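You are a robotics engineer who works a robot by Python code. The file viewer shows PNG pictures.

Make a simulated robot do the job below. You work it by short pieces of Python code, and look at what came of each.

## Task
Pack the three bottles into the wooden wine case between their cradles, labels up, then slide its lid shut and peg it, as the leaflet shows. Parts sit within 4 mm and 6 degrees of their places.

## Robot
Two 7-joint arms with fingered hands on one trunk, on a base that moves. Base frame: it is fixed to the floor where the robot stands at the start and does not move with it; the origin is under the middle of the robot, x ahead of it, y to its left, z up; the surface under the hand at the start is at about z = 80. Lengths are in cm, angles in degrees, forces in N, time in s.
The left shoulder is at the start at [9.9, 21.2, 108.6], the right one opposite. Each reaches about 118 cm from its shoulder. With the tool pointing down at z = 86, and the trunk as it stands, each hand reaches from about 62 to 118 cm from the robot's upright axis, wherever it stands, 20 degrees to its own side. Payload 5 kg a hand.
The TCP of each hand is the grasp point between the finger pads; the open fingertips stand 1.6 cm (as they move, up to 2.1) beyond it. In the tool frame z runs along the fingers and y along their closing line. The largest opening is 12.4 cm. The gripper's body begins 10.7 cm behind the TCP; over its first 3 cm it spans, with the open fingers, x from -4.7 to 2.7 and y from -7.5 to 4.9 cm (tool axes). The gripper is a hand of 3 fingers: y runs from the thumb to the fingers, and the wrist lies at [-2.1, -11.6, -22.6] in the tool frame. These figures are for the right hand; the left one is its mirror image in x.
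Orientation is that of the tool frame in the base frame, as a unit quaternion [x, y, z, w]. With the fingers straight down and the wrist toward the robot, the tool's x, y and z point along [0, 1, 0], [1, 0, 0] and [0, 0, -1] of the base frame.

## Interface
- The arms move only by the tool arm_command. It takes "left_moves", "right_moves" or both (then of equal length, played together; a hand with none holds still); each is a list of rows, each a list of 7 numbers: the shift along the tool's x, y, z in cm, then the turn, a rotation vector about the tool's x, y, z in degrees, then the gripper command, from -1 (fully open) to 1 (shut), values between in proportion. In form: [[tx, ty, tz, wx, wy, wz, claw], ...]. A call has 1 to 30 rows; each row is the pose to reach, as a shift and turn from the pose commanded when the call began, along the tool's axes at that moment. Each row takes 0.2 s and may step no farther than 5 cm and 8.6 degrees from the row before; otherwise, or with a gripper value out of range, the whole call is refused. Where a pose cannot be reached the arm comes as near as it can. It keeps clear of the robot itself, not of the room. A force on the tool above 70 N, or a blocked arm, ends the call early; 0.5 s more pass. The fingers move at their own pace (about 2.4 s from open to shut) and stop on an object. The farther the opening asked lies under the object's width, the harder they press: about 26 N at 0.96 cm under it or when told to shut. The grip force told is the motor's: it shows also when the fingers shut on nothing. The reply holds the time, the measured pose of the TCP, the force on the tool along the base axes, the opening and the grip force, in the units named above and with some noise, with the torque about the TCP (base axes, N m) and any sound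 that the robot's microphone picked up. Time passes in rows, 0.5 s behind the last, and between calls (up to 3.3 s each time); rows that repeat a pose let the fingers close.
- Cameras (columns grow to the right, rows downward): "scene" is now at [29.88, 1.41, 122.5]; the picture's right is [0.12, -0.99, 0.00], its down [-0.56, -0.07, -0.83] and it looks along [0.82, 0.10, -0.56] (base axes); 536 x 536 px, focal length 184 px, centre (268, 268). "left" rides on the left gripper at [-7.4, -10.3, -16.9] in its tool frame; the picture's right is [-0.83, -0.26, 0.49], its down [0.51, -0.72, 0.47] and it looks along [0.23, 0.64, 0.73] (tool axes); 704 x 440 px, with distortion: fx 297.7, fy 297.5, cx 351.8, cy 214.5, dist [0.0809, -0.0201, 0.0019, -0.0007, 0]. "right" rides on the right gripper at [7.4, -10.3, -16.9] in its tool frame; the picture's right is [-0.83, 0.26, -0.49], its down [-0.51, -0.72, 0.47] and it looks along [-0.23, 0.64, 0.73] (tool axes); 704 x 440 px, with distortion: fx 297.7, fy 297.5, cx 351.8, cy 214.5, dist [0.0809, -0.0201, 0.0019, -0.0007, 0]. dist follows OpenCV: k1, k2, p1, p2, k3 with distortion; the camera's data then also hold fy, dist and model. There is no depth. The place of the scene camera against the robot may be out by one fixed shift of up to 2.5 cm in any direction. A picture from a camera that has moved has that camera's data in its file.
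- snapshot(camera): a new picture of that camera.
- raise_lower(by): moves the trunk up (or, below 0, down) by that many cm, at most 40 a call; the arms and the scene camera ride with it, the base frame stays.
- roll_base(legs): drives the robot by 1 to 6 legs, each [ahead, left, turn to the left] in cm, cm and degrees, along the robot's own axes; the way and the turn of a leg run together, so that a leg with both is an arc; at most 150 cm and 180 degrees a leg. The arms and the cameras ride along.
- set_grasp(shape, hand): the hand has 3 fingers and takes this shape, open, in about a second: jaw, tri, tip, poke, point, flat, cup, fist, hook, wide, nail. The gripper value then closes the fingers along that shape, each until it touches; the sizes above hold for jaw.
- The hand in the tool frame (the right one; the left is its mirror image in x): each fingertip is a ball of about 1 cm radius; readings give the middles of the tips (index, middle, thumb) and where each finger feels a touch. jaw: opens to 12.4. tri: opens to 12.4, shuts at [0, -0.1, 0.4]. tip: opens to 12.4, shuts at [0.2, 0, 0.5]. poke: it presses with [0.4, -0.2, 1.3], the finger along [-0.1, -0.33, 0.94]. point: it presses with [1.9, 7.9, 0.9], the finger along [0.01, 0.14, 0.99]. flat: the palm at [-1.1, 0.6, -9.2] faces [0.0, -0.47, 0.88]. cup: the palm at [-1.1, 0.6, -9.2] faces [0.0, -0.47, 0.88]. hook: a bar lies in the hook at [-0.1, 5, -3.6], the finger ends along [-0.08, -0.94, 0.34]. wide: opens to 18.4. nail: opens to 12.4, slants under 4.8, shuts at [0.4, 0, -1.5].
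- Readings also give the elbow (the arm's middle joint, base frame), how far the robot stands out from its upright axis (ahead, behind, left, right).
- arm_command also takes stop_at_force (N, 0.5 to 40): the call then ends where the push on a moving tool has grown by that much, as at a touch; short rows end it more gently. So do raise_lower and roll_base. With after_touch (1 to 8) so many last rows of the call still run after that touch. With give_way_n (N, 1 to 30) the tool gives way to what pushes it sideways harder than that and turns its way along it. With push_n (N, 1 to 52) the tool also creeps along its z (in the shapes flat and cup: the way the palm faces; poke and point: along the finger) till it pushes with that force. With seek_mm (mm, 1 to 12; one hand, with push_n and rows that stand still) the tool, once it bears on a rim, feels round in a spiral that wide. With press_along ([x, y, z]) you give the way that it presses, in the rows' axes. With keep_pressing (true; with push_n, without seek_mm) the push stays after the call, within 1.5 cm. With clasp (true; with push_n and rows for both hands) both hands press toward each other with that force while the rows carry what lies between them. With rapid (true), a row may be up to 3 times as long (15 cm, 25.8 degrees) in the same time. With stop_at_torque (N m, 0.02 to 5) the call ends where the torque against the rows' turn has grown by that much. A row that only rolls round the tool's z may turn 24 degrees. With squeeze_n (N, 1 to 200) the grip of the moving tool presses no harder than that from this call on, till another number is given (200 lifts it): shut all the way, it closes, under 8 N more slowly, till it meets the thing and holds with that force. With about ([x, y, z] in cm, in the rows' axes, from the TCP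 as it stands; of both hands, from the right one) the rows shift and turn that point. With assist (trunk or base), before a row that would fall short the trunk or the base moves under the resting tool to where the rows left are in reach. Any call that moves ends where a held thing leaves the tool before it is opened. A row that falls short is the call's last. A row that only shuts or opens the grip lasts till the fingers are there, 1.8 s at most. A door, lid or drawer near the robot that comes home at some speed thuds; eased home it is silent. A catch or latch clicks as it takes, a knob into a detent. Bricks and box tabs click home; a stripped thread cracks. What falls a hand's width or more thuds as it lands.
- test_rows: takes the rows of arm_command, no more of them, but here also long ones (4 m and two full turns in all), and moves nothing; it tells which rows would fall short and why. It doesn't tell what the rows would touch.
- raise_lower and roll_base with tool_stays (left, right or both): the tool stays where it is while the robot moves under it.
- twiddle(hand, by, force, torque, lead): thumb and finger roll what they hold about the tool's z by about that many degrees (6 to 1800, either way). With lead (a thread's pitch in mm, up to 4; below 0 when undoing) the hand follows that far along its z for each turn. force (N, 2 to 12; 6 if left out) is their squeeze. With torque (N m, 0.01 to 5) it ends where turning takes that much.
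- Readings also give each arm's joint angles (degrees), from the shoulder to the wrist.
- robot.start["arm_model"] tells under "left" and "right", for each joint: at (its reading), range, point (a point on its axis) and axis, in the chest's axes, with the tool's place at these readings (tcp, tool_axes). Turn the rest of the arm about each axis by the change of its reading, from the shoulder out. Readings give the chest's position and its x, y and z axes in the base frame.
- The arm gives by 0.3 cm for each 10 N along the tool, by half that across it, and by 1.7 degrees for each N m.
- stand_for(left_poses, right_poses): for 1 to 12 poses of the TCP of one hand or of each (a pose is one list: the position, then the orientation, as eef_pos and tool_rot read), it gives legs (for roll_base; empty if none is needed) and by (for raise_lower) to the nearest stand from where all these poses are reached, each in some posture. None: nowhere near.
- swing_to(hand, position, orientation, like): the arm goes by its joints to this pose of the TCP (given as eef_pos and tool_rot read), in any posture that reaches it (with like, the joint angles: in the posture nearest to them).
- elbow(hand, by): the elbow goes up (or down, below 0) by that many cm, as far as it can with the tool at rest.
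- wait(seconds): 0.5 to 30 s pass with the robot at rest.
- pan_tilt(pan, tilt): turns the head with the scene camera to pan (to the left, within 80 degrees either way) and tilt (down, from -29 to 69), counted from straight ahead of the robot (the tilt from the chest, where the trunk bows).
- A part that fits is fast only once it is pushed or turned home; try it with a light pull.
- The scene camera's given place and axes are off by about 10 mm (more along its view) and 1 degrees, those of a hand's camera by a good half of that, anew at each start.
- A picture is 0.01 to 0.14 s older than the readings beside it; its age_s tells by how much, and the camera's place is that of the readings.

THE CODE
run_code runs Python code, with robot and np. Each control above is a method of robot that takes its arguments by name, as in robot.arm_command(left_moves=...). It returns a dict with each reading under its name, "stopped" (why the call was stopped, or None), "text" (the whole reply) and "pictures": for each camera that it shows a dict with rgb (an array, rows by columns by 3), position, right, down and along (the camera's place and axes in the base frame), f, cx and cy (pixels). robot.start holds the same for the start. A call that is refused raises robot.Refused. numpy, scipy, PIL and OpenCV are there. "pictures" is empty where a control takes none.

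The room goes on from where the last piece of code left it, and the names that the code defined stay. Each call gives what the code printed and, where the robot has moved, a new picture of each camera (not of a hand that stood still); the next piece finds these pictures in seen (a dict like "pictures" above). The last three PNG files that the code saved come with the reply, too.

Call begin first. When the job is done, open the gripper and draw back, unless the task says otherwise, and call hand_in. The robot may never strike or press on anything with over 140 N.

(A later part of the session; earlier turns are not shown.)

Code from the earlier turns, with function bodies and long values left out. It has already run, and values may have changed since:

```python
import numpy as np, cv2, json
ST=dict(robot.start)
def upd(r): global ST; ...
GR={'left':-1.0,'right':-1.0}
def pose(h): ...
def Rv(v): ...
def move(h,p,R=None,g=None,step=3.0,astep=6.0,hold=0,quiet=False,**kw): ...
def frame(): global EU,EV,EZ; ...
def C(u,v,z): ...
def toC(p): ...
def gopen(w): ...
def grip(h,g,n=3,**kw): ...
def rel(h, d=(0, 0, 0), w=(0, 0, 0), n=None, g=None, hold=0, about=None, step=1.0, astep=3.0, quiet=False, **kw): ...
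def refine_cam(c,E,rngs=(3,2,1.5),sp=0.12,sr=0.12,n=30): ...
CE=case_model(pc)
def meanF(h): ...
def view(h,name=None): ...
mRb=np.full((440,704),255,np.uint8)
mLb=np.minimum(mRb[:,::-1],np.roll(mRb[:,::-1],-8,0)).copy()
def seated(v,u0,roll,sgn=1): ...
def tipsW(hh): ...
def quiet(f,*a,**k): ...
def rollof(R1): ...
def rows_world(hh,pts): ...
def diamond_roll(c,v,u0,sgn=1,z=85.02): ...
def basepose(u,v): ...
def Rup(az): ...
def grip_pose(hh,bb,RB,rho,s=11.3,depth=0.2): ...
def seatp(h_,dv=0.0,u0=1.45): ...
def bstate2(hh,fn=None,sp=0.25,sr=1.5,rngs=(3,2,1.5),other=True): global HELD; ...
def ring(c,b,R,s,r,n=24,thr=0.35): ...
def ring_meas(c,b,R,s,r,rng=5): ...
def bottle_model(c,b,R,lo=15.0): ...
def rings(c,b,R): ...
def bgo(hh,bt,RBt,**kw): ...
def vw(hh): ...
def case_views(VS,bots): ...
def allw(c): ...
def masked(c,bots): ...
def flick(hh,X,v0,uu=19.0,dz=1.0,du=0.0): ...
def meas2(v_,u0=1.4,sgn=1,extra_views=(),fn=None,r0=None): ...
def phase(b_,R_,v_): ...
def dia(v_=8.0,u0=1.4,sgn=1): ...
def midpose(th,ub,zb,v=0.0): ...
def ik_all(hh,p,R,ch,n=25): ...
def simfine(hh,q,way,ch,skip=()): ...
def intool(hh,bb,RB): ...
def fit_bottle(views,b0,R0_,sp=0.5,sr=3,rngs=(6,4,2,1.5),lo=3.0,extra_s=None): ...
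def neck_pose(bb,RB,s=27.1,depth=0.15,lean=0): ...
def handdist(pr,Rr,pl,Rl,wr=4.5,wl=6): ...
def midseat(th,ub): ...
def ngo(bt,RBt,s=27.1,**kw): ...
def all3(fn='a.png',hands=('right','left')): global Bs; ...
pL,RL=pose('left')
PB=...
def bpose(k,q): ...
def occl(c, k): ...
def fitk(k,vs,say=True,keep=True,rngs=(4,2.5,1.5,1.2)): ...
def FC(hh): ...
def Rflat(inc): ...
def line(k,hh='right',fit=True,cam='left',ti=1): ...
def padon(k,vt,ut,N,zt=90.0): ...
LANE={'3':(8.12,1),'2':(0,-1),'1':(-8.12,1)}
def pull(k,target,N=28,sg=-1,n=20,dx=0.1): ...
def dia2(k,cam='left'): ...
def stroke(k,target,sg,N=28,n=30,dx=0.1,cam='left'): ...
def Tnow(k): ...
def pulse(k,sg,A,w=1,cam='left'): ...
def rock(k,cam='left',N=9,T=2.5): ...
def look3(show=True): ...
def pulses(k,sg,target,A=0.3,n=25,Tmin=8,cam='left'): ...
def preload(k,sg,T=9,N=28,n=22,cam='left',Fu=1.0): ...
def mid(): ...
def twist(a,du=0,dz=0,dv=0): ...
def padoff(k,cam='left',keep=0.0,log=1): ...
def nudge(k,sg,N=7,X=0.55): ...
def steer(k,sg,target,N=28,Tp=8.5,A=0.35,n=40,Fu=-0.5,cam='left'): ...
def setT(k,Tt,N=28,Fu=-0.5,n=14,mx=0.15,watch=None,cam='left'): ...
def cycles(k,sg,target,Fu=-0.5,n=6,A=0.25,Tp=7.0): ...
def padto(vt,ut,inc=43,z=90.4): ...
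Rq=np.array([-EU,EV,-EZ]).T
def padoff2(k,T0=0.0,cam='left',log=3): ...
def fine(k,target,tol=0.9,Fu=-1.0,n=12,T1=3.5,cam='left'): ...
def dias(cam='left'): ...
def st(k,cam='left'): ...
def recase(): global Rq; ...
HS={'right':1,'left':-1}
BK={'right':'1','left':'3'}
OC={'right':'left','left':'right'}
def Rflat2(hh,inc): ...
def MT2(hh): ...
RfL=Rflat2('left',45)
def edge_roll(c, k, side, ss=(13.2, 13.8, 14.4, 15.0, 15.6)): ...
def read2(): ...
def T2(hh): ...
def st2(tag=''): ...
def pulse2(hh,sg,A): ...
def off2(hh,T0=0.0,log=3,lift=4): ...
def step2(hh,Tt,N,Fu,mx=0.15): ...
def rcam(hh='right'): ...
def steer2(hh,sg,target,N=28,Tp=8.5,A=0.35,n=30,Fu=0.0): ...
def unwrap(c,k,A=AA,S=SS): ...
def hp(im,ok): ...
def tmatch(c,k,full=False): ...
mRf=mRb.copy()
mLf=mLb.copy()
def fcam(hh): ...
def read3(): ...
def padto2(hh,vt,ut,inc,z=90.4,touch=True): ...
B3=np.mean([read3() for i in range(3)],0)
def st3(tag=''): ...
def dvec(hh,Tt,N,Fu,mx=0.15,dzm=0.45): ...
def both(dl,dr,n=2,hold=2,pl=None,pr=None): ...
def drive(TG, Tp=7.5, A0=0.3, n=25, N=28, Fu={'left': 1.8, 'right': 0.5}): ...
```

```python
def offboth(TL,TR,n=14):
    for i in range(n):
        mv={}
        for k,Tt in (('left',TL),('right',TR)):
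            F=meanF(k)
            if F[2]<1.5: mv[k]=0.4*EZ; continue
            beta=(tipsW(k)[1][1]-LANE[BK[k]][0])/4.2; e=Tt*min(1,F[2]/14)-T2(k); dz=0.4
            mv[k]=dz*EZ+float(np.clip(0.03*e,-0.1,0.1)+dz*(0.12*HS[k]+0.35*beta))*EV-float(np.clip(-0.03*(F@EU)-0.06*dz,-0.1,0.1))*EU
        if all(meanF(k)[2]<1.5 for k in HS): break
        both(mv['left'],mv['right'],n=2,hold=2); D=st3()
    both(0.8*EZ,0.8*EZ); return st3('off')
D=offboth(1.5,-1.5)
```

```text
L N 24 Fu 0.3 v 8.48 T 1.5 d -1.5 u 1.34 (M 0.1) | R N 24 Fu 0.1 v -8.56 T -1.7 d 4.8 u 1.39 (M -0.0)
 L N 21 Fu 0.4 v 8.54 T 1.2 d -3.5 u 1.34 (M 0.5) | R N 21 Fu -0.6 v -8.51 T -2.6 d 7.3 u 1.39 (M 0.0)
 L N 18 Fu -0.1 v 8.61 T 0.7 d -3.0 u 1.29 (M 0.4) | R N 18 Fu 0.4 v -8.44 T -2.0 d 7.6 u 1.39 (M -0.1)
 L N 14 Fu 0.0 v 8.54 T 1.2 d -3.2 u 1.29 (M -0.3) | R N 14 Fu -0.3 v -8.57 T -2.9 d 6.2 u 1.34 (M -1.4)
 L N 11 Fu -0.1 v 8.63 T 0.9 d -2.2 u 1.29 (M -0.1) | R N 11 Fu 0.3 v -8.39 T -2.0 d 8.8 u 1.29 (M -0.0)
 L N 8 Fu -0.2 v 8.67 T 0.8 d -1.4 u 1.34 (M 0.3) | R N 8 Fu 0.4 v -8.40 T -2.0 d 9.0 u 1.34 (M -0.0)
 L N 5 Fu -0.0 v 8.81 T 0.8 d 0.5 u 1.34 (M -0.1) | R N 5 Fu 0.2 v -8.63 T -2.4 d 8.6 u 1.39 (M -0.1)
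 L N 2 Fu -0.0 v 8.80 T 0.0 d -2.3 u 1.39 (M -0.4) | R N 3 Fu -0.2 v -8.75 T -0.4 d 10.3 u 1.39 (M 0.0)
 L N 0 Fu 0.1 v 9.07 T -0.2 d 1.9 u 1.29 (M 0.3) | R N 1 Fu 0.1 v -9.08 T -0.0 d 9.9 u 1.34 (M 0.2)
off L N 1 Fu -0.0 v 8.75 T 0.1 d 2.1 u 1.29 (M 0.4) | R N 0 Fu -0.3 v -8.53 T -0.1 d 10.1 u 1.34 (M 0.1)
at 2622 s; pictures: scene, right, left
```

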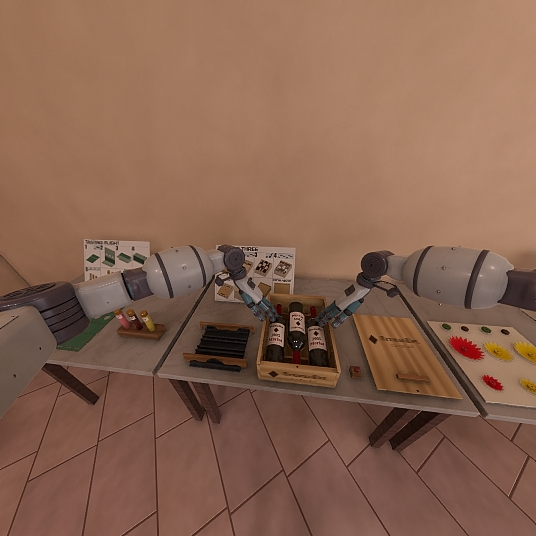

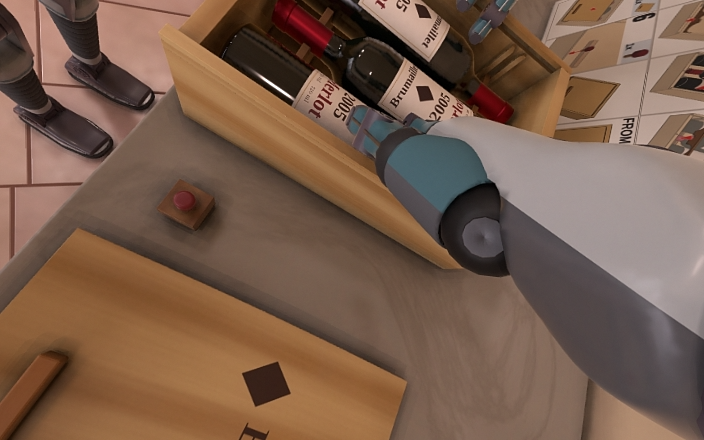

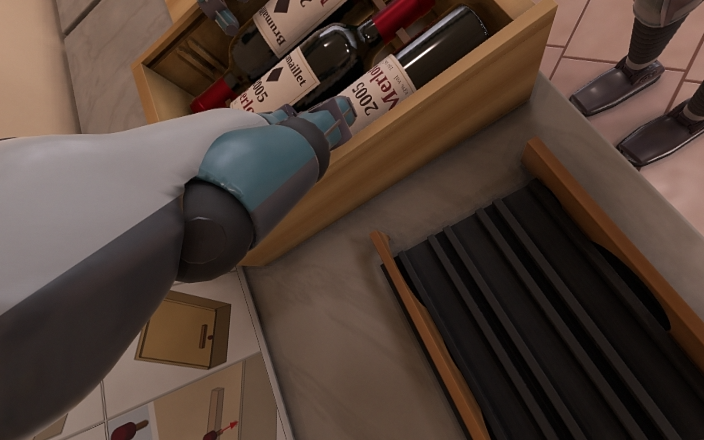

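```python
padto2('right',-7.3,20.0,47,touch=False); padto2('left',8.3,20.2,48,touch=False)
both(0*EV,0*EV,n=1,hold=3); D=st3('start')
def holdvec(hh,d,dt,N):
    F=meanF(hh); dz=float(np.clip((N-F[2])*0.06,-0.3,0.45)) if abs(F[2]-N)>2 else 0
    du=-float(np.clip(-0.02*(F@EU)+0.08*dz,-0.12,0.12)) if (dz or abs(F@EU)>1.5) else 0
    ff=-0.13*HS[hh]*dz if F[2]>1.5 else 0
    e=(dt-d)*0.064*0.7 if (F[2]>4 and abs(dt-d)>0.8) else 0
    if F[2]>4 and e*T2(hh)>0 and abs(T2(hh))>0.25*F[2]: e=0
    return (float(np.clip(e,-0.1,0.1))+ff)*EV-dz*EZ+du*EU
def drive1(hh,sg,target,dt,Tp=8.0,A=0.3,n=30,N=28,Nh=18,Fu=-0.5):
    o=OC[hh]; D=st3('start'); done=False
    for i in range(n):
        if not done and (sg*(D[hh]-target)>0 or sg*(tipsW(hh)[1][1]-LANE[BK[hh]][0])>1.2): done=True; print('   done')
        mv={o:holdvec(o,D[o],dt,Nh)}; mv[hh],ok=dvec(hh,sg*(1.2 if done else Tp),N,Fu,mx=0.15 if done else 0.12)
        if done and ok: break
        pu={o:None,hh:sg*A if (not done and sg*T2(hh)>Tp-1.3 and abs(meanF(hh)[2]-N)<3) else None}
        both(mv['left'],mv['right'],pl=pu['left'],pr=pu['right']); D0=D; D=st3('P' if pu[hh] else ' ')
        if pu[hh]:
            e=sg*(D[hh]-D0[hh]); A=min(A+0.06,0.6) if e<0.4 else (max(A-0.1,0.2) if e>1.8 else A)
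    return D
D=drive1('right',-1,0.0,-0.3)
```

```text
start L N 0 Fu 0.2 v 8.41 T -0.2 d 2.0 u 1.29 (M -0.1) | R N -0 Fu -0.1 v -7.22 T -0.1 d 10.0 u 1.34 (M 0.1)
start L N 0 Fu 0.2 v 8.41 T -0.2 d 2.0 u 1.29 (M -0.1) | R N -0 Fu -0.1 v -7.22 T -0.1 d 10.0 u 1.34 (M 0.1)
  L N 0 Fu 0.4 v 8.38 T -0.0 d 2.0 u 1.34 (M 0.4) | R N -0 Fu 0.3 v -7.35 T -0.5 d 9.9 u 1.34 (M 0.1)
  L N 2 Fu 0.3 v 8.36 T -0.2 d -1.9 u 1.34 (M 0.1) | R N 2 Fu 0.6 v -7.29 T 0.5 d 8.2 u 1.34 (M -1.2)
  L N 5 Fu 0.8 v 8.27 T -1.1 d -2.3 u 1.24 (M -0.0) | R N 5 Fu 0.8 v -7.46 T 0.7 d 8.6 u 1.34 (M -0.6)
  L N 8 Fu 0.1 v 8.45 T 0.4 d -2.1 u 1.29 (M 0.0) | R N 9 Fu 1.1 v -7.43 T -0.2 d 8.6 u 1.34 (M -0.1)
  L N 12 Fu 0.1 v 8.41 T -0.2 d -2.3 u 1.29 (M -0.5) | R N 13 Fu 1.0 v -7.43 T 0.3 d 8.7 u 1.29 (M -0.0)
  L N 15 Fu 0.7 v 8.64 T 1.2 d 2.3 u 1.29 (M 0.2) | R N 16 Fu 0.7 v -7.52 T -1.5 d 8.1 u 1.29 (M -0.1)
  L N 16 Fu 0.9 v 8.45 T 0.2 d 2.3 u 1.24 (M -0.1) | R N 19 Fu 0.6 v -7.52 T -3.1 d 6.3 u 1.34 (M 0.1)
  L N 17 Fu 0.6 v 8.38 T -1.3 d -1.1 u 1.29 (M -0.0) | R N 22 Fu 0.0 v -7.59 T -4.2 d 5.9 u 1.34 (M 0.1)
  L N 17 Fu 0.4 v 8.43 T -1.1 d -0.9 u 1.24 (M 0.2) | R N 26 Fu 0.4 v -7.61 T -4.7 d 3.8 u 1.29 (M -0.1)
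  L N 18 Fu 0.8 v 8.62 T 0.1 d 3.0 u 1.24 (M -0.2) | R N 26 Fu 0.2 v -7.69 T -5.5 d 3.7 u 1.24 (M 0.4)
  L N 17 Fu 0.6 v 8.53 T -0.2 d -0.7 u 1.24 (M 0.0) | R N 28 Fu 0.5 v -7.73 T -6.2 d 2.2 u 1.29 (M 0.2)
  L N 17 Fu 0.1 v 8.39 T -1.6 d -0.8 u 1.24 (M -0.1) | R N 27 Fu 0.0 v -7.93 T -7.9 d 1.4 u 1.29 (M 0.2)
P L N 17 Fu 0.5 v 8.48 T -1.8 d -1.7 u 1.19 (M 0.1) | R N 29 Fu -0.4 v -8.13 T -7.8 d -2.7 u 1.29 (M -0.0)
   done
  L N 16 Fu 0.8 v 8.44 T -1.0 d -1.7 u 1.19 (M 0.2) | R N 30 Fu -0.8 v -8.47 T -5.5 d -4.2 u 1.34 (M 0.1)
  L N 17 Fu 0.5 v 8.41 T -0.2 d -0.7 u 1.19 (M 0.1) | R N 29 Fu -1.3 v -8.38 T -2.6 d -5.9 u 1.34 (M 0.1)
  L N 16 Fu 0.6 v 8.42 T -1.4 d -1.2 u 1.19 (M 0.2) | R N 29 Fu -1.4 v -8.51 T 1.3 d -7.2 u 1.34 (M 0.0)
  L N 16 Fu -0.0 v 8.41 T -1.0 d -1.3 u 1.14 (M 0.0) | R N 28 Fu -0.9 v -8.49 T 2.3 d -7.8 u 1.34 (M 0.3)
  L N 16 Fu 0.3 v 8.61 T -0.1 d -1.5 u 1.09 (M 0.0) | R N 28 Fu -0.6 v -8.56 T -0.2 d -9.6 u 1.34 (M -0.1)
  L N 17 Fu 0.6 v 8.63 T 0.1 d -0.4 u 1.09 (M 0.5) | R N 28 Fu -0.4 v -8.57 T -0.8 d -9.7 u 1.34 (M 0.1)
at 2668 s; pictures: scene, right, left
```

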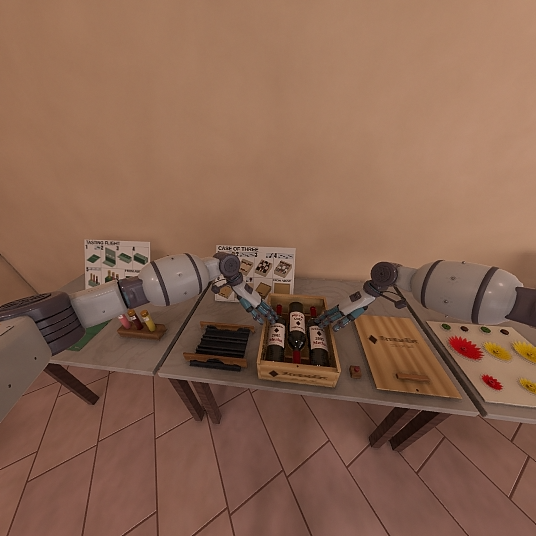

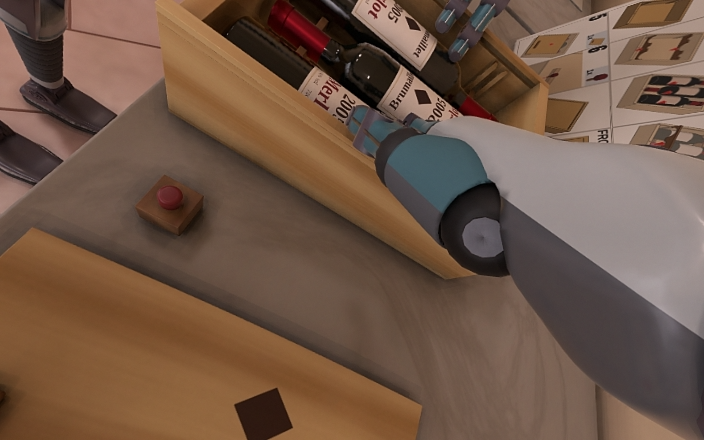

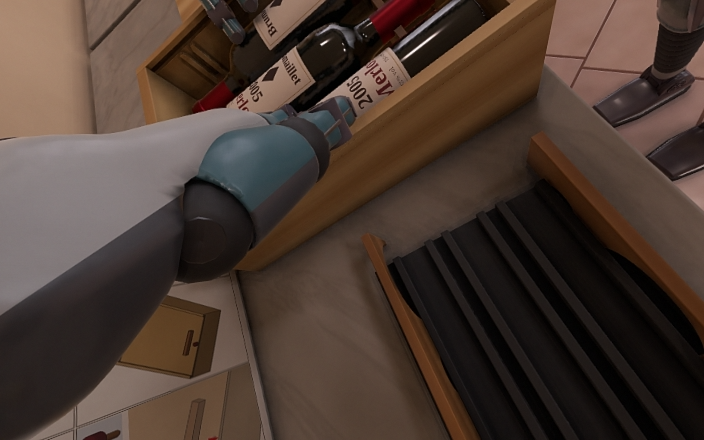

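```python
def holdvec(hh,d,dt,N,Fu=0.0):
    F=meanF(hh); dz=float(np.clip((N-F[2])*0.06,-0.3,0.45)) if abs(F[2]-N)>2 else 0
    du=-float(np.clip(0.03*(Fu-F@EU)+0.08*dz,-0.12,0.12)) if (dz or abs(F@EU-Fu)>0.5) else 0
    ff=-0.13*HS[hh]*dz if F[2]>1.5 else 0
    e=(dt-d)*0.064*0.4 if (F[2]>4 and abs(dt-d)>1.5) else 0
    if F[2]>4 and e*T2(hh)>0 and abs(T2(hh))>0.25*F[2]: e=0
    return (float(np.clip(e,-0.08,0.08))+ff)*EV-dz*EZ+du*EU
def drive2(hh,dt,dh=0.0,A=0.4,n=25,N=27,Nh=18,Fu=-0.3,Fuh=-0.8,tol=1.3):
    o=OC[hh]; D=st3('start')
    for i in range(n):
        e=dt-D[hh]; sg=np.sign(e); Tt=float(np.clip(1.0*e,-6.5,6.5)) if abs(e)>tol else 0.0
        mv={o:holdvec(o,D[o],dh,Nh,Fuh)}; mv[hh],ok=dvec(hh,Tt if Tt else 1e-3,N,Fu,mx=0.25)
        if abs(e)<=tol and abs(T2(hh))<1.5: break
        if abs(tipsW(hh)[1][1]-LANE[BK[hh]][0])>1.45: print('off top'); break
        pu={o:None,hh:sg*min(1.1,A+(6.5-abs(Tt))*0.07) if (abs(e)>tol and abs(T2(hh)-Tt)<1.5 and abs(meanF(hh)[2]-N)<3) else None}
        both(mv['left'],mv['right'],pl=pu['left'],pr=pu['right']); D0=D; D=st3('P%.2f'%pu[hh] if pu[hh] else '     ')
        if pu[hh]:
            g=sg*(D[hh]-D0[hh]); A=min(A+0.08,0.8) if g<0.4 else (max(A-0.12,0.15) if g>1.8 else A)
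    return D
D=drive2('right',1.5)
```

```text
start L N 17 Fu 0.6 v 8.63 T 0.1 d 0.1 u 1.09 (M 0.3) | R N 28 Fu -0.4 v -8.57 T -0.8 d -10.0 u 1.34 (M 0.1)
      L N 17 Fu 0.4 v 8.61 T -0.0 d -0.4 u 1.09 (M 0.1) | R N 29 Fu -0.5 v -8.50 T 1.5 d -9.7 u 1.39 (M -0.0)
      L N 18 Fu 0.1 v 8.73 T -0.6 d 0.0 u 1.09 (M 0.2) | R N 29 Fu -0.6 v -8.22 T 4.8 d -8.4 u 1.39 (M 0.2)
      L N 17 Fu -0.6 v 8.80 T 0.1 d -0.1 u 1.09 (M 0.3) | R N 27 Fu -0.7 v -8.28 T 4.4 d -7.4 u 1.29 (M 0.4)
      L N 17 Fu -0.2 v 8.74 T 0.4 d 0.2 u 1.09 (M 0.5) | R N 26 Fu -0.6 v -8.16 T 6.0 d -5.9 u 1.39 (M 0.3)
P0.40 L N 17 Fu -0.2 v 8.68 T -0.2 d 0.4 u 1.14 (M 0.8) | R N 27 Fu -0.1 v -8.02 T 5.9 d -3.8 u 1.39 (M 0.6)
P0.36 L N 16 Fu 0.0 v 8.68 T -0.3 d -0.2 u 1.14 (M 0.7) | R N 29 Fu -0.5 v -8.32 T 3.5 d -4.3 u 1.39 (M 0.9)
      L N 17 Fu -0.1 v 8.66 T -0.3 d -0.6 u 1.14 (M 0.9) | R N 27 Fu -0.2 v -8.05 T 4.0 d -5.5 u 1.39 (M -0.6)
      L N 17 Fu -0.2 v 8.75 T 0.4 d -0.7 u 1.19 (M 1.0) | R N 25 Fu 0.1 v -8.04 T 4.4 d -3.2 u 1.39 (M 0.6)
P0.48 L N 17 Fu 0.0 v 8.97 T 1.3 d -1.0 u 1.14 (M 0.9) | R N 27 Fu -0.3 v -7.81 T 7.1 d -2.0 u 1.39 (M 0.8)
      L N 17 Fu -0.2 v 8.74 T 0.7 d -1.2 u 1.19 (M 1.4) | R N 26 Fu 0.4 v -7.82 T 4.5 d -2.2 u 1.39 (M 0.7)
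P0.56 L N 17 Fu -0.0 v 8.69 T 1.0 d -1.0 u 1.19 (M 1.5) | R N 26 Fu 0.1 v -7.91 T 4.0 d -3.5 u 1.39 (M 0.7)
P0.54 L N 17 Fu 0.0 v 8.70 T 1.1 d -1.3 u 1.14 (M 1.5) | R N 27 Fu 0.3 v -8.09 T 2.3 d -5.3 u 1.39 (M 0.7)
      L N 17 Fu 0.3 v 8.69 T 0.8 d -1.3 u 1.19 (M 1.9) | R N 28 Fu -0.3 v -7.85 T 5.5 d -2.2 u 1.24 (M 2.6)
      L N 16 Fu 0.0 v 8.70 T 0.8 d -1.7 u 1.19 (M 2.0) | R N 26 Fu -0.1 v -7.84 T 4.7 d -2.3 u 1.39 (M 0.7)
P0.71 L N 17 Fu -0.1 v 8.70 T 1.5 d -1.2 u 1.19 (M 1.8) | R N 26 Fu -0.1 v -7.81 T 4.5 d -3.6 u 1.39 (M 0.9)
P0.70 L N 17 Fu -0.4 v 8.79 T 1.6 d -1.0 u 1.19 (M 2.0) | R N 26 Fu -0.1 v -7.83 T 4.2 d -4.3 u 1.39 (M 0.9)
      L N 17 Fu -0.2 v 8.76 T 1.9 d -0.6 u 1.19 (M 2.1) | R N 26 Fu -0.3 v -7.78 T 5.4 d -3.0 u 1.39 (M 1.0)
P0.82 L N 17 Fu 0.1 v 8.78 T 1.8 d -0.6 u 1.19 (M 2.1) | R N 26 Fu -0.3 v -7.80 T 3.7 d -2.5 u 1.39 (M 0.9)
P0.85 L N 17 Fu 0.1 v 8.82 T 1.9 d -0.1 u 1.19 (M 1.8) | R N 26 Fu -0.5 v -7.85 T 2.1 d -5.2 u 1.39 (M 1.0)
      L N 17 Fu 0.1 v 8.80 T 1.8 d -0.4 u 1.19 (M 2.1) | R N 26 Fu -0.3 v -7.51 T 6.5 d -2.4 u 1.39 (M 0.6)
      L N 16 Fu 0.1 v 8.72 T 1.4 d 0.5 u 1.19 (M 1.8) | R N 25 Fu 0.4 v -7.49 T 5.0 d -1.7 u 1.39 (M 0.9)
      L N 17 Fu 0.1 v 8.82 T 1.5 d -0.0 u 1.19 (M 1.2) | R N 26 Fu 0.3 v -7.67 T 2.9 d -2.5 u 1.39 (M 0.8)
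P0.93 L N 18 Fu 0.0 v 8.74 T 0.8 d -0.1 u 1.24 (M 1.2) | R N 26 Fu -0.7 v -7.64 T 4.3 d -3.8 u 1.39 (M 0.4)
P0.88 L N 17 Fu -0.4 v 8.74 T 0.7 d 0.1 u 1.24 (M 1.1) | R N 26 Fu -0.3 v -7.48 T 5.7 d -2.4 u 1.39 (M 0.6)
      L N 17 Fu 0.2 v 8.72 T 1.1 d 1.6 u 1.29 (M 1.4) | R N 26 Fu 0.2 v -7.47 T 4.7 d -3.4 u 1.44 (M 0.6)
at 2741 s; pictures: scene, right, left
```

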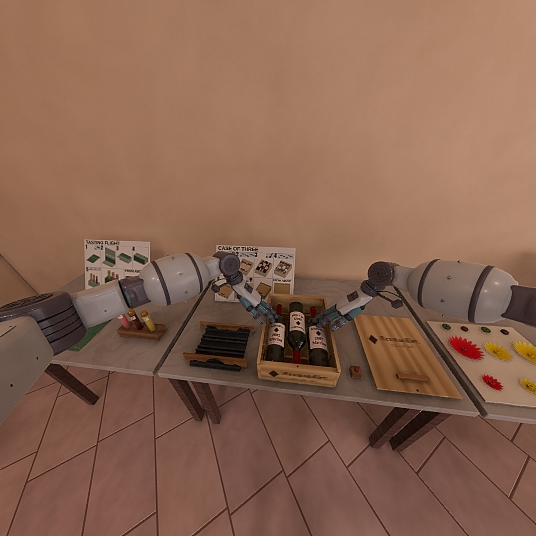

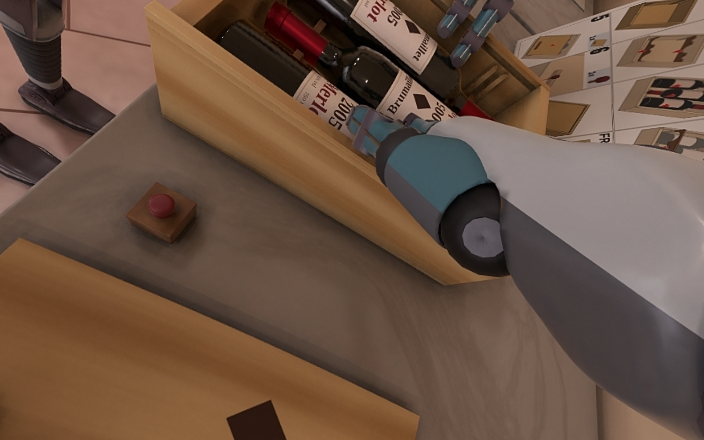

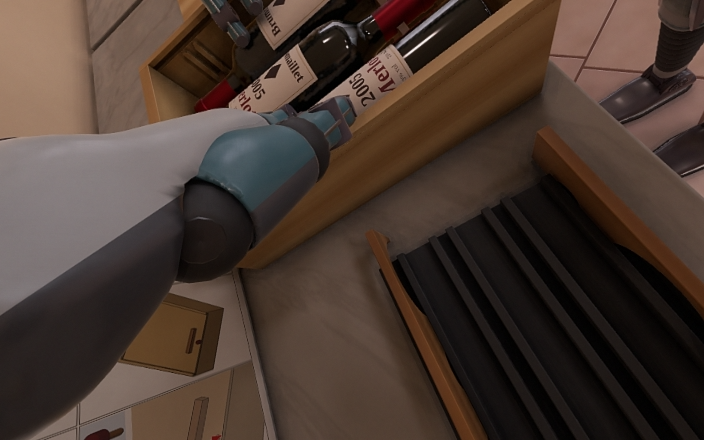

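```python
def quickoff(hh,lat):
    F=meanF(hh); dz=0.1*F[2]+0.4; d=dz*EZ+lat*EV+0.08*dz*EU
    pts=[d*0.35,d*0.7,d,d+0.5*EZ,d+0.5*EZ,d+0.5*EZ]
    upd(robot.arm_command(**{hh+'_moves':rows_world(hh,pts)})); return st3('off  ')
def drive3(hh,sg,target,dh=0.0,Tp=7.5,A=0.3,n=30,N=27,Nh=17,Fu=0.0,Fuh=-0.5):
    o=OC[hh]; D=st3('start')
    for i in range(n):
        if sg*(D[hh]-target)>0 and meanF(hh)[2]>12: print('   done'); break
        if sg*(tipsW(hh)[1][1]-LANE[BK[hh]][0])>0.9: print('   off top'); break
        mv={o:holdvec(o,D[o],dh,Nh,Fuh)}; mv[hh],ok=dvec(hh,sg*Tp,N,Fu,mx=0.12)
        pu={o:None,hh:sg*A if (sg*T2(hh)>Tp-1.3 and abs(meanF(hh)[2]-N)<3) else None}
        both(mv['left'],mv['right'],pl=pu['left'],pr=pu['right']); D0=D; D=st3('P%.2f'%A if pu[hh] else '     ')
        if pu[hh]:
            e=sg*(D[hh]-D0[hh]); A=min(A+0.06,0.55) if e<0.4 else (max(A-0.1,0.2) if e>1.5 else A)
    return D
D=quickoff('right',0.3)
padto2('right',-9.3,20.2,49,touch=False); both(0*EV,0*EV,n=1,hold=3)
D=drive3('right',1,1.2,dh=0.7)
D=quickoff('right',-0.25)
```

```text
off   L N 18 Fu -0.8 v 8.70 T 0.9 d 0.8 u 1.34 (M -0.4) | R N 3 Fu 0.2 v -8.44 T -1.3 d -8.7 u 1.39 (M 0.3)
start L N 19 Fu -0.1 v 8.70 T 0.3 d 1.5 u 1.39 (M -0.3) | R N 0 Fu -0.0 v -9.22 T 0.0 d -9.1 u 1.39 (M 0.0)
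      L N 19 Fu -0.1 v 8.73 T 0.0 d 0.9 u 1.39 (M -0.7) | R N -0 Fu -0.2 v -9.27 T 0.4 d -9.5 u 1.39 (M -0.1)
      L N 18 Fu 0.4 v 8.63 T 0.0 d 0.9 u 1.44 (M -0.1) | R N 2 Fu 0.1 v -9.23 T 0.3 d -9.1 u 1.39 (M 0.1)
      L N 19 Fu 0.1 v 8.63 T -0.9 d 1.1 u 1.44 (M -0.1) | R N 6 Fu 0.1 v -9.08 T 1.6 d -8.5 u 1.39 (M 0.3)
      L N 18 Fu 0.1 v 8.60 T -0.4 d 1.0 u 1.39 (M -0.1) | R N 10 Fu -0.1 v -9.12 T 2.7 d -5.3 u 1.39 (M -0.1)
      L N 18 Fu 0.5 v 8.64 T -1.0 d 0.9 u 1.44 (M 0.4) | R N 13 Fu -0.6 v -9.04 T 3.2 d -3.6 u 1.39 (M 0.2)
      L N 19 Fu 0.2 v 8.70 T -1.2 d 1.0 u 1.39 (M 0.8) | R N 18 Fu -0.6 v -8.98 T 4.3 d -2.7 u 1.39 (M 0.1)
      L N 17 Fu -0.1 v 8.79 T -0.1 d 1.0 u 1.39 (M 0.7) | R N 21 Fu -0.6 v -8.98 T 5.4 d -1.7 u 1.34 (M 0.3)
      L N 17 Fu 0.0 v 8.80 T -0.2 d 1.1 u 1.39 (M 0.9) | R N 24 Fu -0.8 v -8.99 T 4.9 d -1.1 u 1.39 (M 0.6)
      L N 17 Fu 0.6 v 8.81 T -0.1 d 1.2 u 1.39 (M 1.1) | R N 26 Fu -0.3 v -8.85 T 4.4 d -0.8 u 1.39 (M 0.6)
      L N 17 Fu 0.8 v 8.80 T 0.2 d 1.3 u 1.39 (M 1.6) | R N 26 Fu -0.3 v -8.82 T 4.9 d -0.4 u 1.39 (M 0.9)
      L N 17 Fu 0.4 v 8.80 T 0.6 d 2.0 u 1.34 (M 1.6) | R N 26 Fu -0.9 v -8.85 T 5.2 d 0.2 u 1.44 (M 0.6)
      L N 17 Fu -0.2 v 8.84 T 0.2 d 1.6 u 1.34 (M 1.8) | R N 26 Fu -0.2 v -8.81 T 6.0 d 1.7 u 1.44 (M 0.7)
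   done
off   L N 17 Fu -1.5 v 8.80 T 0.6 d 1.4 u 1.44 (M 1.3) | R N 0 Fu -0.1 v -8.83 T -0.1 d -2.3 u 1.44 (M 1.0)
at 2778 s; pictures: scene, right, left
```

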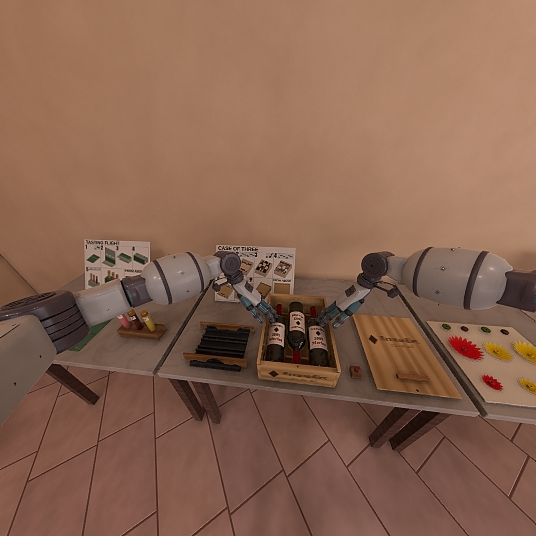

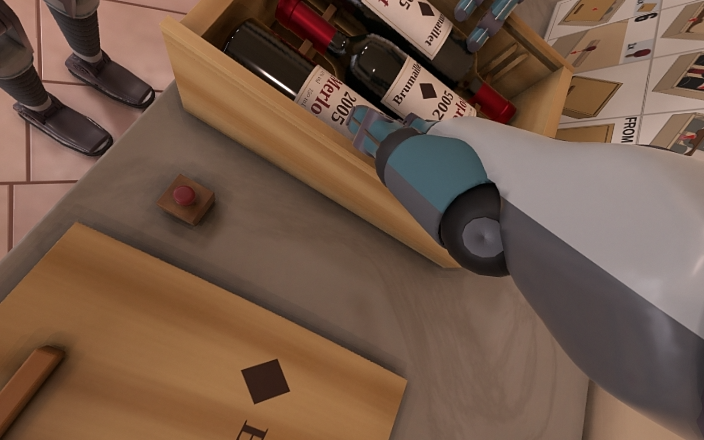

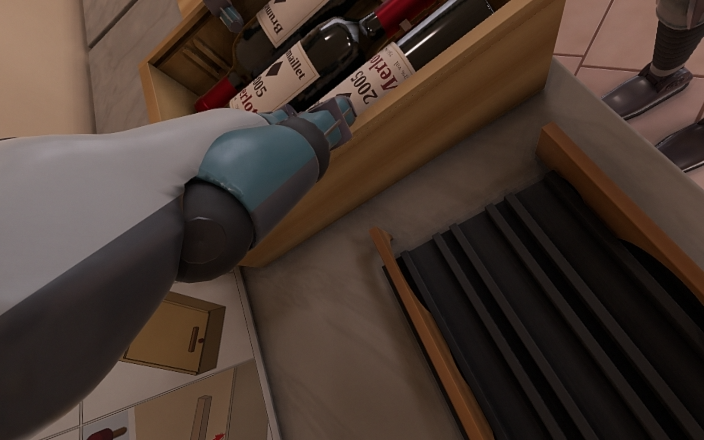

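```python
D=quickoff('left',-0.05)
both(3*EZ,3*EZ,n=3); D=st3('clear')
r=move('left',C(20,22,103),RfL,quiet=True)
r=upd(robot.set_grasp(shape='tri',hand='left')); r=grip('left',gopen(8.4),n=4)
r=move('left',pL,RL,quiet=True)
r=move('right',C(20.3,-14,101),Rq,hold=2,quiet=True)
recase(); vs=look3(True)
```

```text
off   L N 0 Fu -0.4 v 8.93 T -0.2 d 6.0 u 1.44 (M 1.0) | R N -0 Fu -0.3 v -8.95 T 0.2 d -2.5 u 1.44 (M 0.7)
clear L N 0 Fu -0.1 v 8.87 T 0.0 d 6.0 u 1.39 (M 1.3) | R N 0 Fu -0.2 v -8.98 T 0.1 d -2.3 u 1.39 (M 0.8)
5 176 med 0.67 [54.05 10.13  8.63]
2.5 148 med 0.36 [54.05 10.12  8.61]
1.5 163 med 0.25 [54.05 10.11  8.61]
dia R/L [4.2 4.2] 3 u 1.42 v_body 8.18 v_neck 7.92 roll 4.5 z 84.99 | psi 3.7
dia R/L [-10.4 -10.6] 2 u 31.65 v_body -0.03 v_neck 0.03 roll -10.5 z 85.01 | psi -10.1
dia R/L [-2.8 -3.2] 1 u 1.40 v_body -8.27 v_neck -8.04 roll -1.8 z 84.96 | psi 0.5
at 2789 s; pictures: scene, right, left, a.png
```

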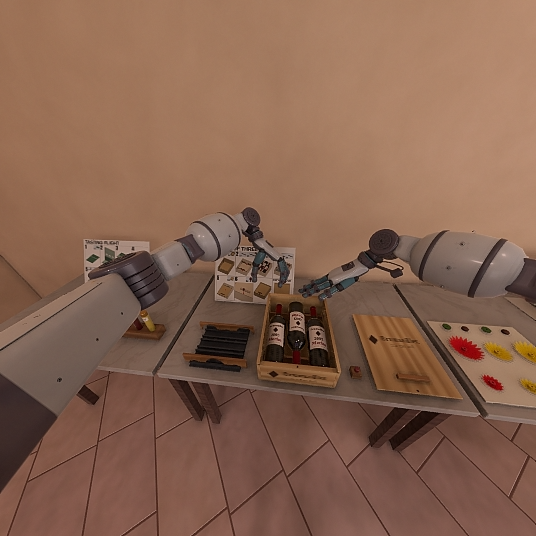

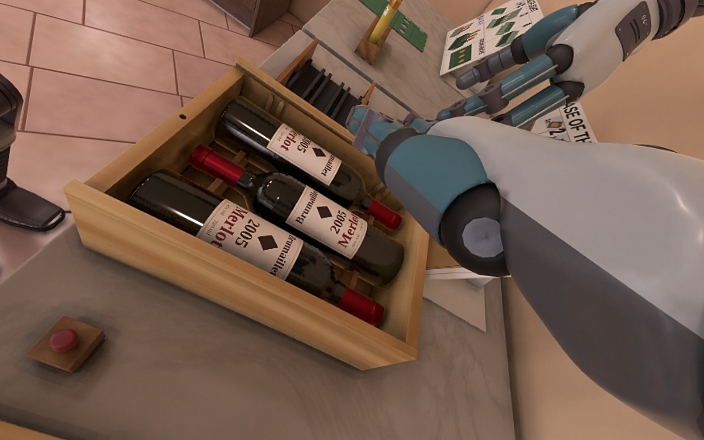

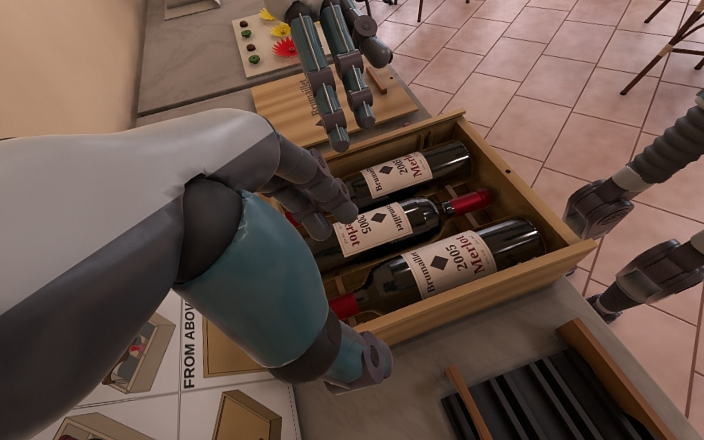

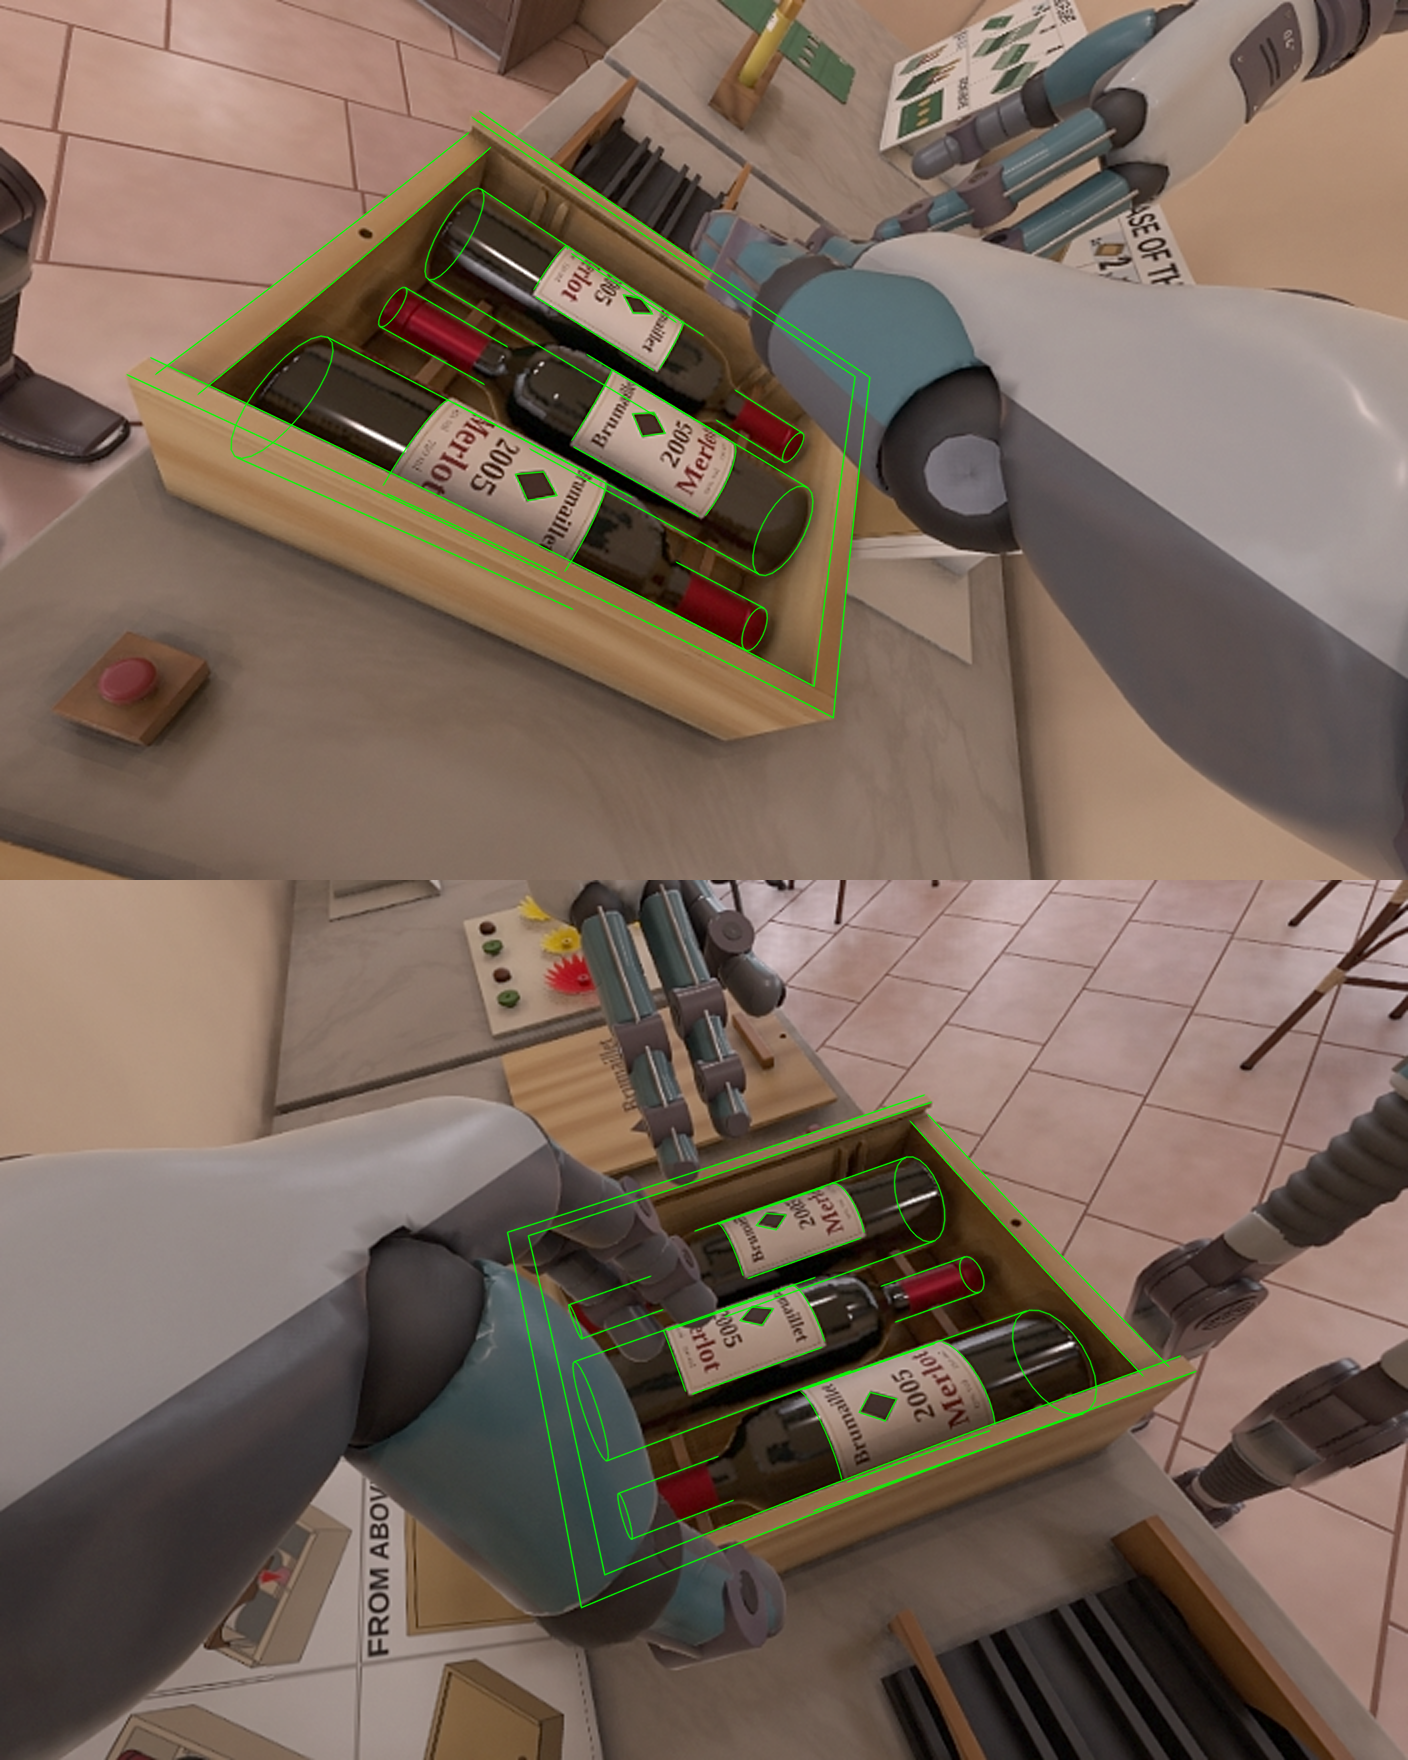

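```python
r=move('right',C(12,-10,101),Rq,quiet=True)
r=upd(robot.set_grasp(shape='tip',hand='right')); GR['right']=-1.0
def mid(tag=''):
    c=rcam('left'); D=[diamond_roll(c,LANE[j][0],PB[j][0],LANE[j][1],z=85.0) for j in '321']; PB['2'][3]=D[1]; q=fitk('2',[c],say=False)
    print(tag,'F',FC('right'),'u %.2f vb %.2f vn %.2f roll %.1f | dia L %.1f M %.1f R %.1f'%(*q[:4],*D),ST.get('right_touch'),ST['right_opening']); return D[1]
def neckin(roll=-3.5,z=85.55,w=3.25,vn=0.0):
    pn,Rn=neck_pose(*seated(vn,31.55,0,-1),s=27.6,depth=0.3,lean=-5); ax=C(toC(pn)[0],vn,85.03)
    Rr=Rv(-roll*EU); Rn=Rr@Rn; pn=ax+Rr@np.array([0,0,z-85.03]); return pn,Rn
pn,Rn=neckin()
r=move('right',pn+9*EZ,Rn,g=gopen(3.25),hold=10,quiet=True)
r=move('right',pn+2.6*EZ,Rn,hold=3,step=1.5,quiet=True); print(tipsW('right')); mid('above')
r=move('right',pn,Rn,step=0.4,stop_at_force=3.5,hold=3); print(tipsW('right')); mid('down')
```

```text
[[ 4.03  2.61 87.79]
 [ 4.83 -0.82 93.91]
 [ 4.29 -2.72 87.63]]
above F [0.33 0.18 0.12] u 31.62 vb -0.35 vn 0.18 roll -8.1 | dia L 4.1 M -10.5 R -3.4 [None, [-1.43, 13.6, -1.97], None] 3.44
right t 2799.1 p [57.82 10.67 85.56] F [-0.1, 0.9, 1.0] T [-0.07, -0.06, 0.01] open 3.18 gf 0.2 stop: None
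   err [-0.12  0.01  0.01] [-0.32  0.11  0.03]
[[ 3.75  2.65 85.19]
 [ 4.6  -0.71 91.34]
 [ 3.87 -2.52 84.91]]
down F [-0.29  1.42  1.25] u 31.61 vb -0.31 vn 0.07 roll -8.0 | dia L 4.5 M -11.1 R -4.0 [None, None, [0.08, -4.76, -1.49]] 3.18
at 2799 s; pictures: scene, right
```

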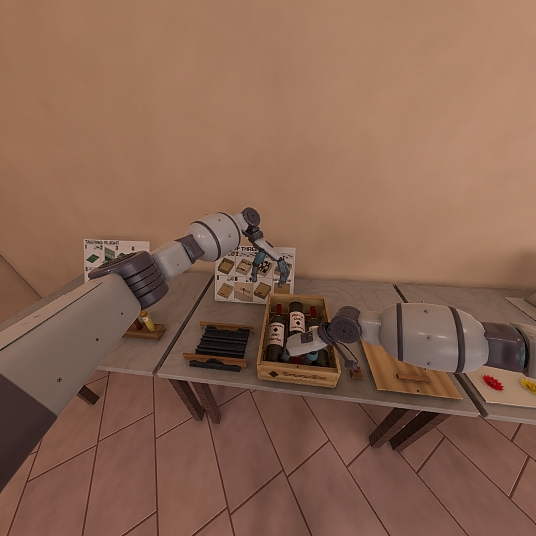

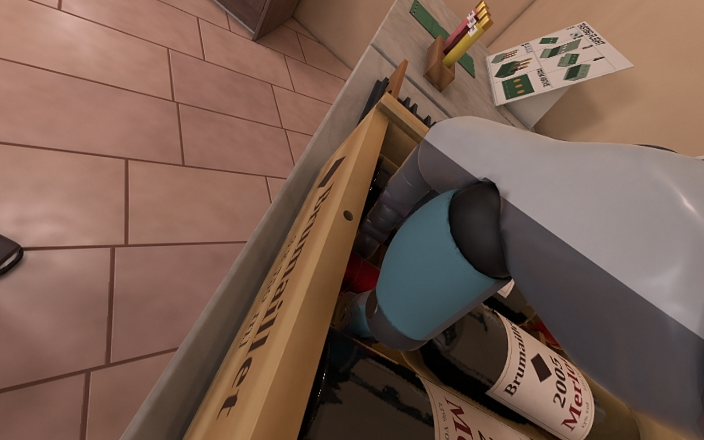

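```python
r=grip('right',1.0,n=8); mid('shut')
def twist(a,du=0,dz=0,dv=0,n=4):
    p,Rt=pose('right'); ax=p+Rt@np.array([0,0.0,0.5])
    return rel('right',du*EU+dz*EZ+dv*EV,-a*EU,about=ax,n=n,hold=3,quiet=True)
r=twist(5,du=-0.15,dz=0.05); mid('5')
r=twist(4,du=-0.08); mid('9')
```

```text
shut F [ 0.03 -0.28  0.16] u 31.61 vb -0.13 vn -0.15 roll -8.3 | dia L 4.6 M -11.1 R -4.5 [[0.19, 1.53, 0.48], None, [0.0, -1.49, 0.41]] 2.14
5 F [ 2.74 -0.29 -0.22] u 31.56 vb -0.06 vn -0.06 roll -5.6 | dia L 4.8 M -6.6 R -4.4 [[0.21, 1.55, 0.5], None, [-0.09, -1.47, 0.39]] 1.99
9 F [ 2.68 -0.5  -0.01] u 31.46 vb 0.06 vn -0.17 roll -4.0 | dia L 4.7 M -4.1 R -4.4 [[0.2, 1.42, 0.48], None, [0.02, -1.47, 0.39]] 2.01
at 2805 s; pictures: scene, right
```

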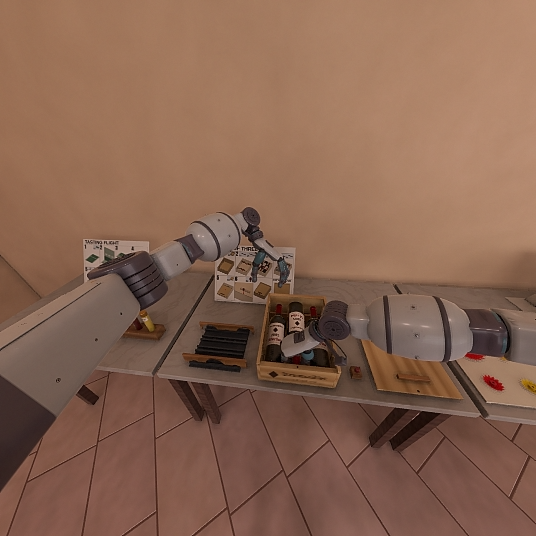

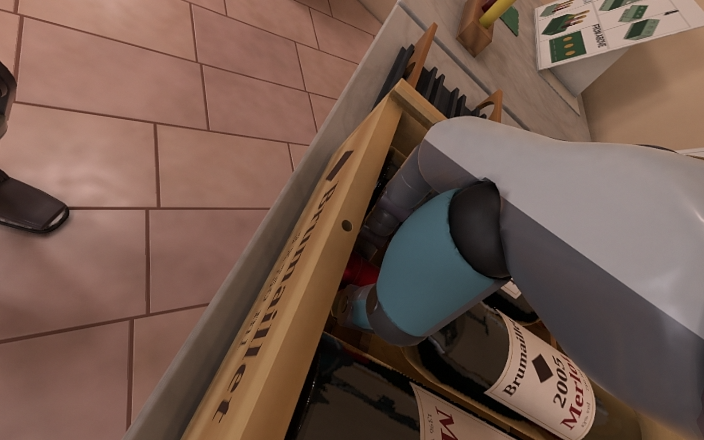

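```python
r=twist(3,du=-0.05,dz=0.05); mid('12')
r=grip('right',gopen(2.75),n=4); mid('open')
r=twist(-6,n=4); mid('back 6')
r=twist(-5.5,n=4); mid('back 11.5')
```

```text
12 F [ 2.27 -0.45 -0.1 ] u 31.31 vb 0.13 vn -0.23 roll -0.7 | dia L 4.7 M -0.6 R -4.3 [[0.29, 1.4, 0.57], None, [0.01, -1.34, 0.44]] 2.01
open F [ 0.77 -2.15 -0.17] u 31.32 vb -0.04 vn -0.17 roll -4.2 | dia L 4.6 M -5.6 R -4.3 [[0.42, 4.58, -1.74], None, None] 2.73
back 6 F [-0.23 -0.17  0.14] u 31.33 vb -0.15 vn -0.15 roll -3.7 | dia L 5.2 M -5.8 R -4.8 [[0.42, 4.58, -1.74], None, None] 2.58
back 11.5 F [0.13 0.01 0.12] u 31.33 vb -0.14 vn -0.14 roll -3.9 | dia L 5.3 M -6.1 R -4.9 [[0.42, 4.58, -1.74], None, None] 2.54
at 2811 s; pictures: scene, right
```

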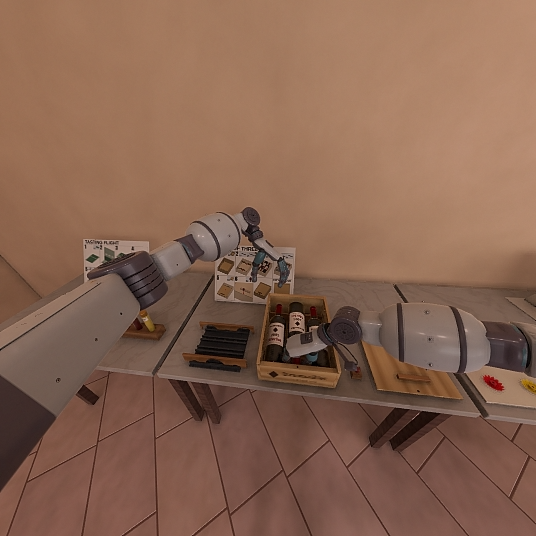

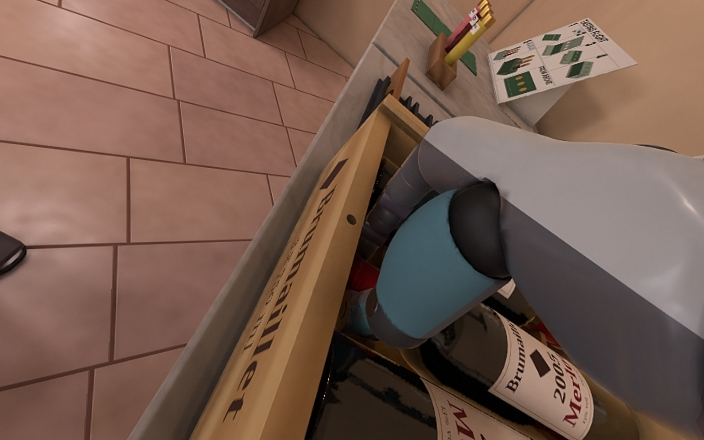

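```python
r=grip('right',1.0,n=7); mid('shut')
r=twist(5,du=0.05,dz=0.03); d_=mid('5')
tot=5
while d_<1.6 and tot<12:
    a=float(np.clip((2.2-d_)/0.9,1.0,3)); r=twist(a,du=0.05,n=3); tot+=a; d_=mid('%.1f'%tot)
```

```text
shut F [ 0.27 -0.43 -0.02] u 31.32 vb -0.08 vn -0.14 roll -4.4 | dia L 5.4 M -5.7 R -4.9 [[0.21, 1.46, 0.43], None, [-0.01, -1.41, 0.47]] 1.98
5 F [-0.87 -0.34 -0.19] u 31.33 vb -0.08 vn -0.02 roll -0.7 | dia L 5.4 M -0.6 R -5.1 [[0.29, 1.55, 0.41], None, [0.05, -1.43, 0.44]] 1.96
8.0 F [-0.24  0.15  0.01] u 31.33 vb 0.07 vn -0.17 roll 0.8 | dia L 5.4 M 0.7 R -5.0 [[0.12, 1.44, 0.48], None, [0.01, -1.43, 0.44]] 1.95
9.7 F [-0.88  0.13 -0.8 ] u 31.35 vb 0.06 vn -0.12 roll 1.1 | dia L 5.5 M 1.6 R -4.8 [[0.16, 1.42, 0.5], None, [-0.07, -1.45, 0.51]] 1.95
10.7 F [-1.23 -0.09 -0.47] u 31.37 vb 0.06 vn -0.16 roll 2.7 | dia L 5.4 M 2.6 R -4.8 [[0.19, 1.41, 0.47], None, [0.07, -1.39, 0.53]] 1.95
at 2819 s; pictures: scene, right
```

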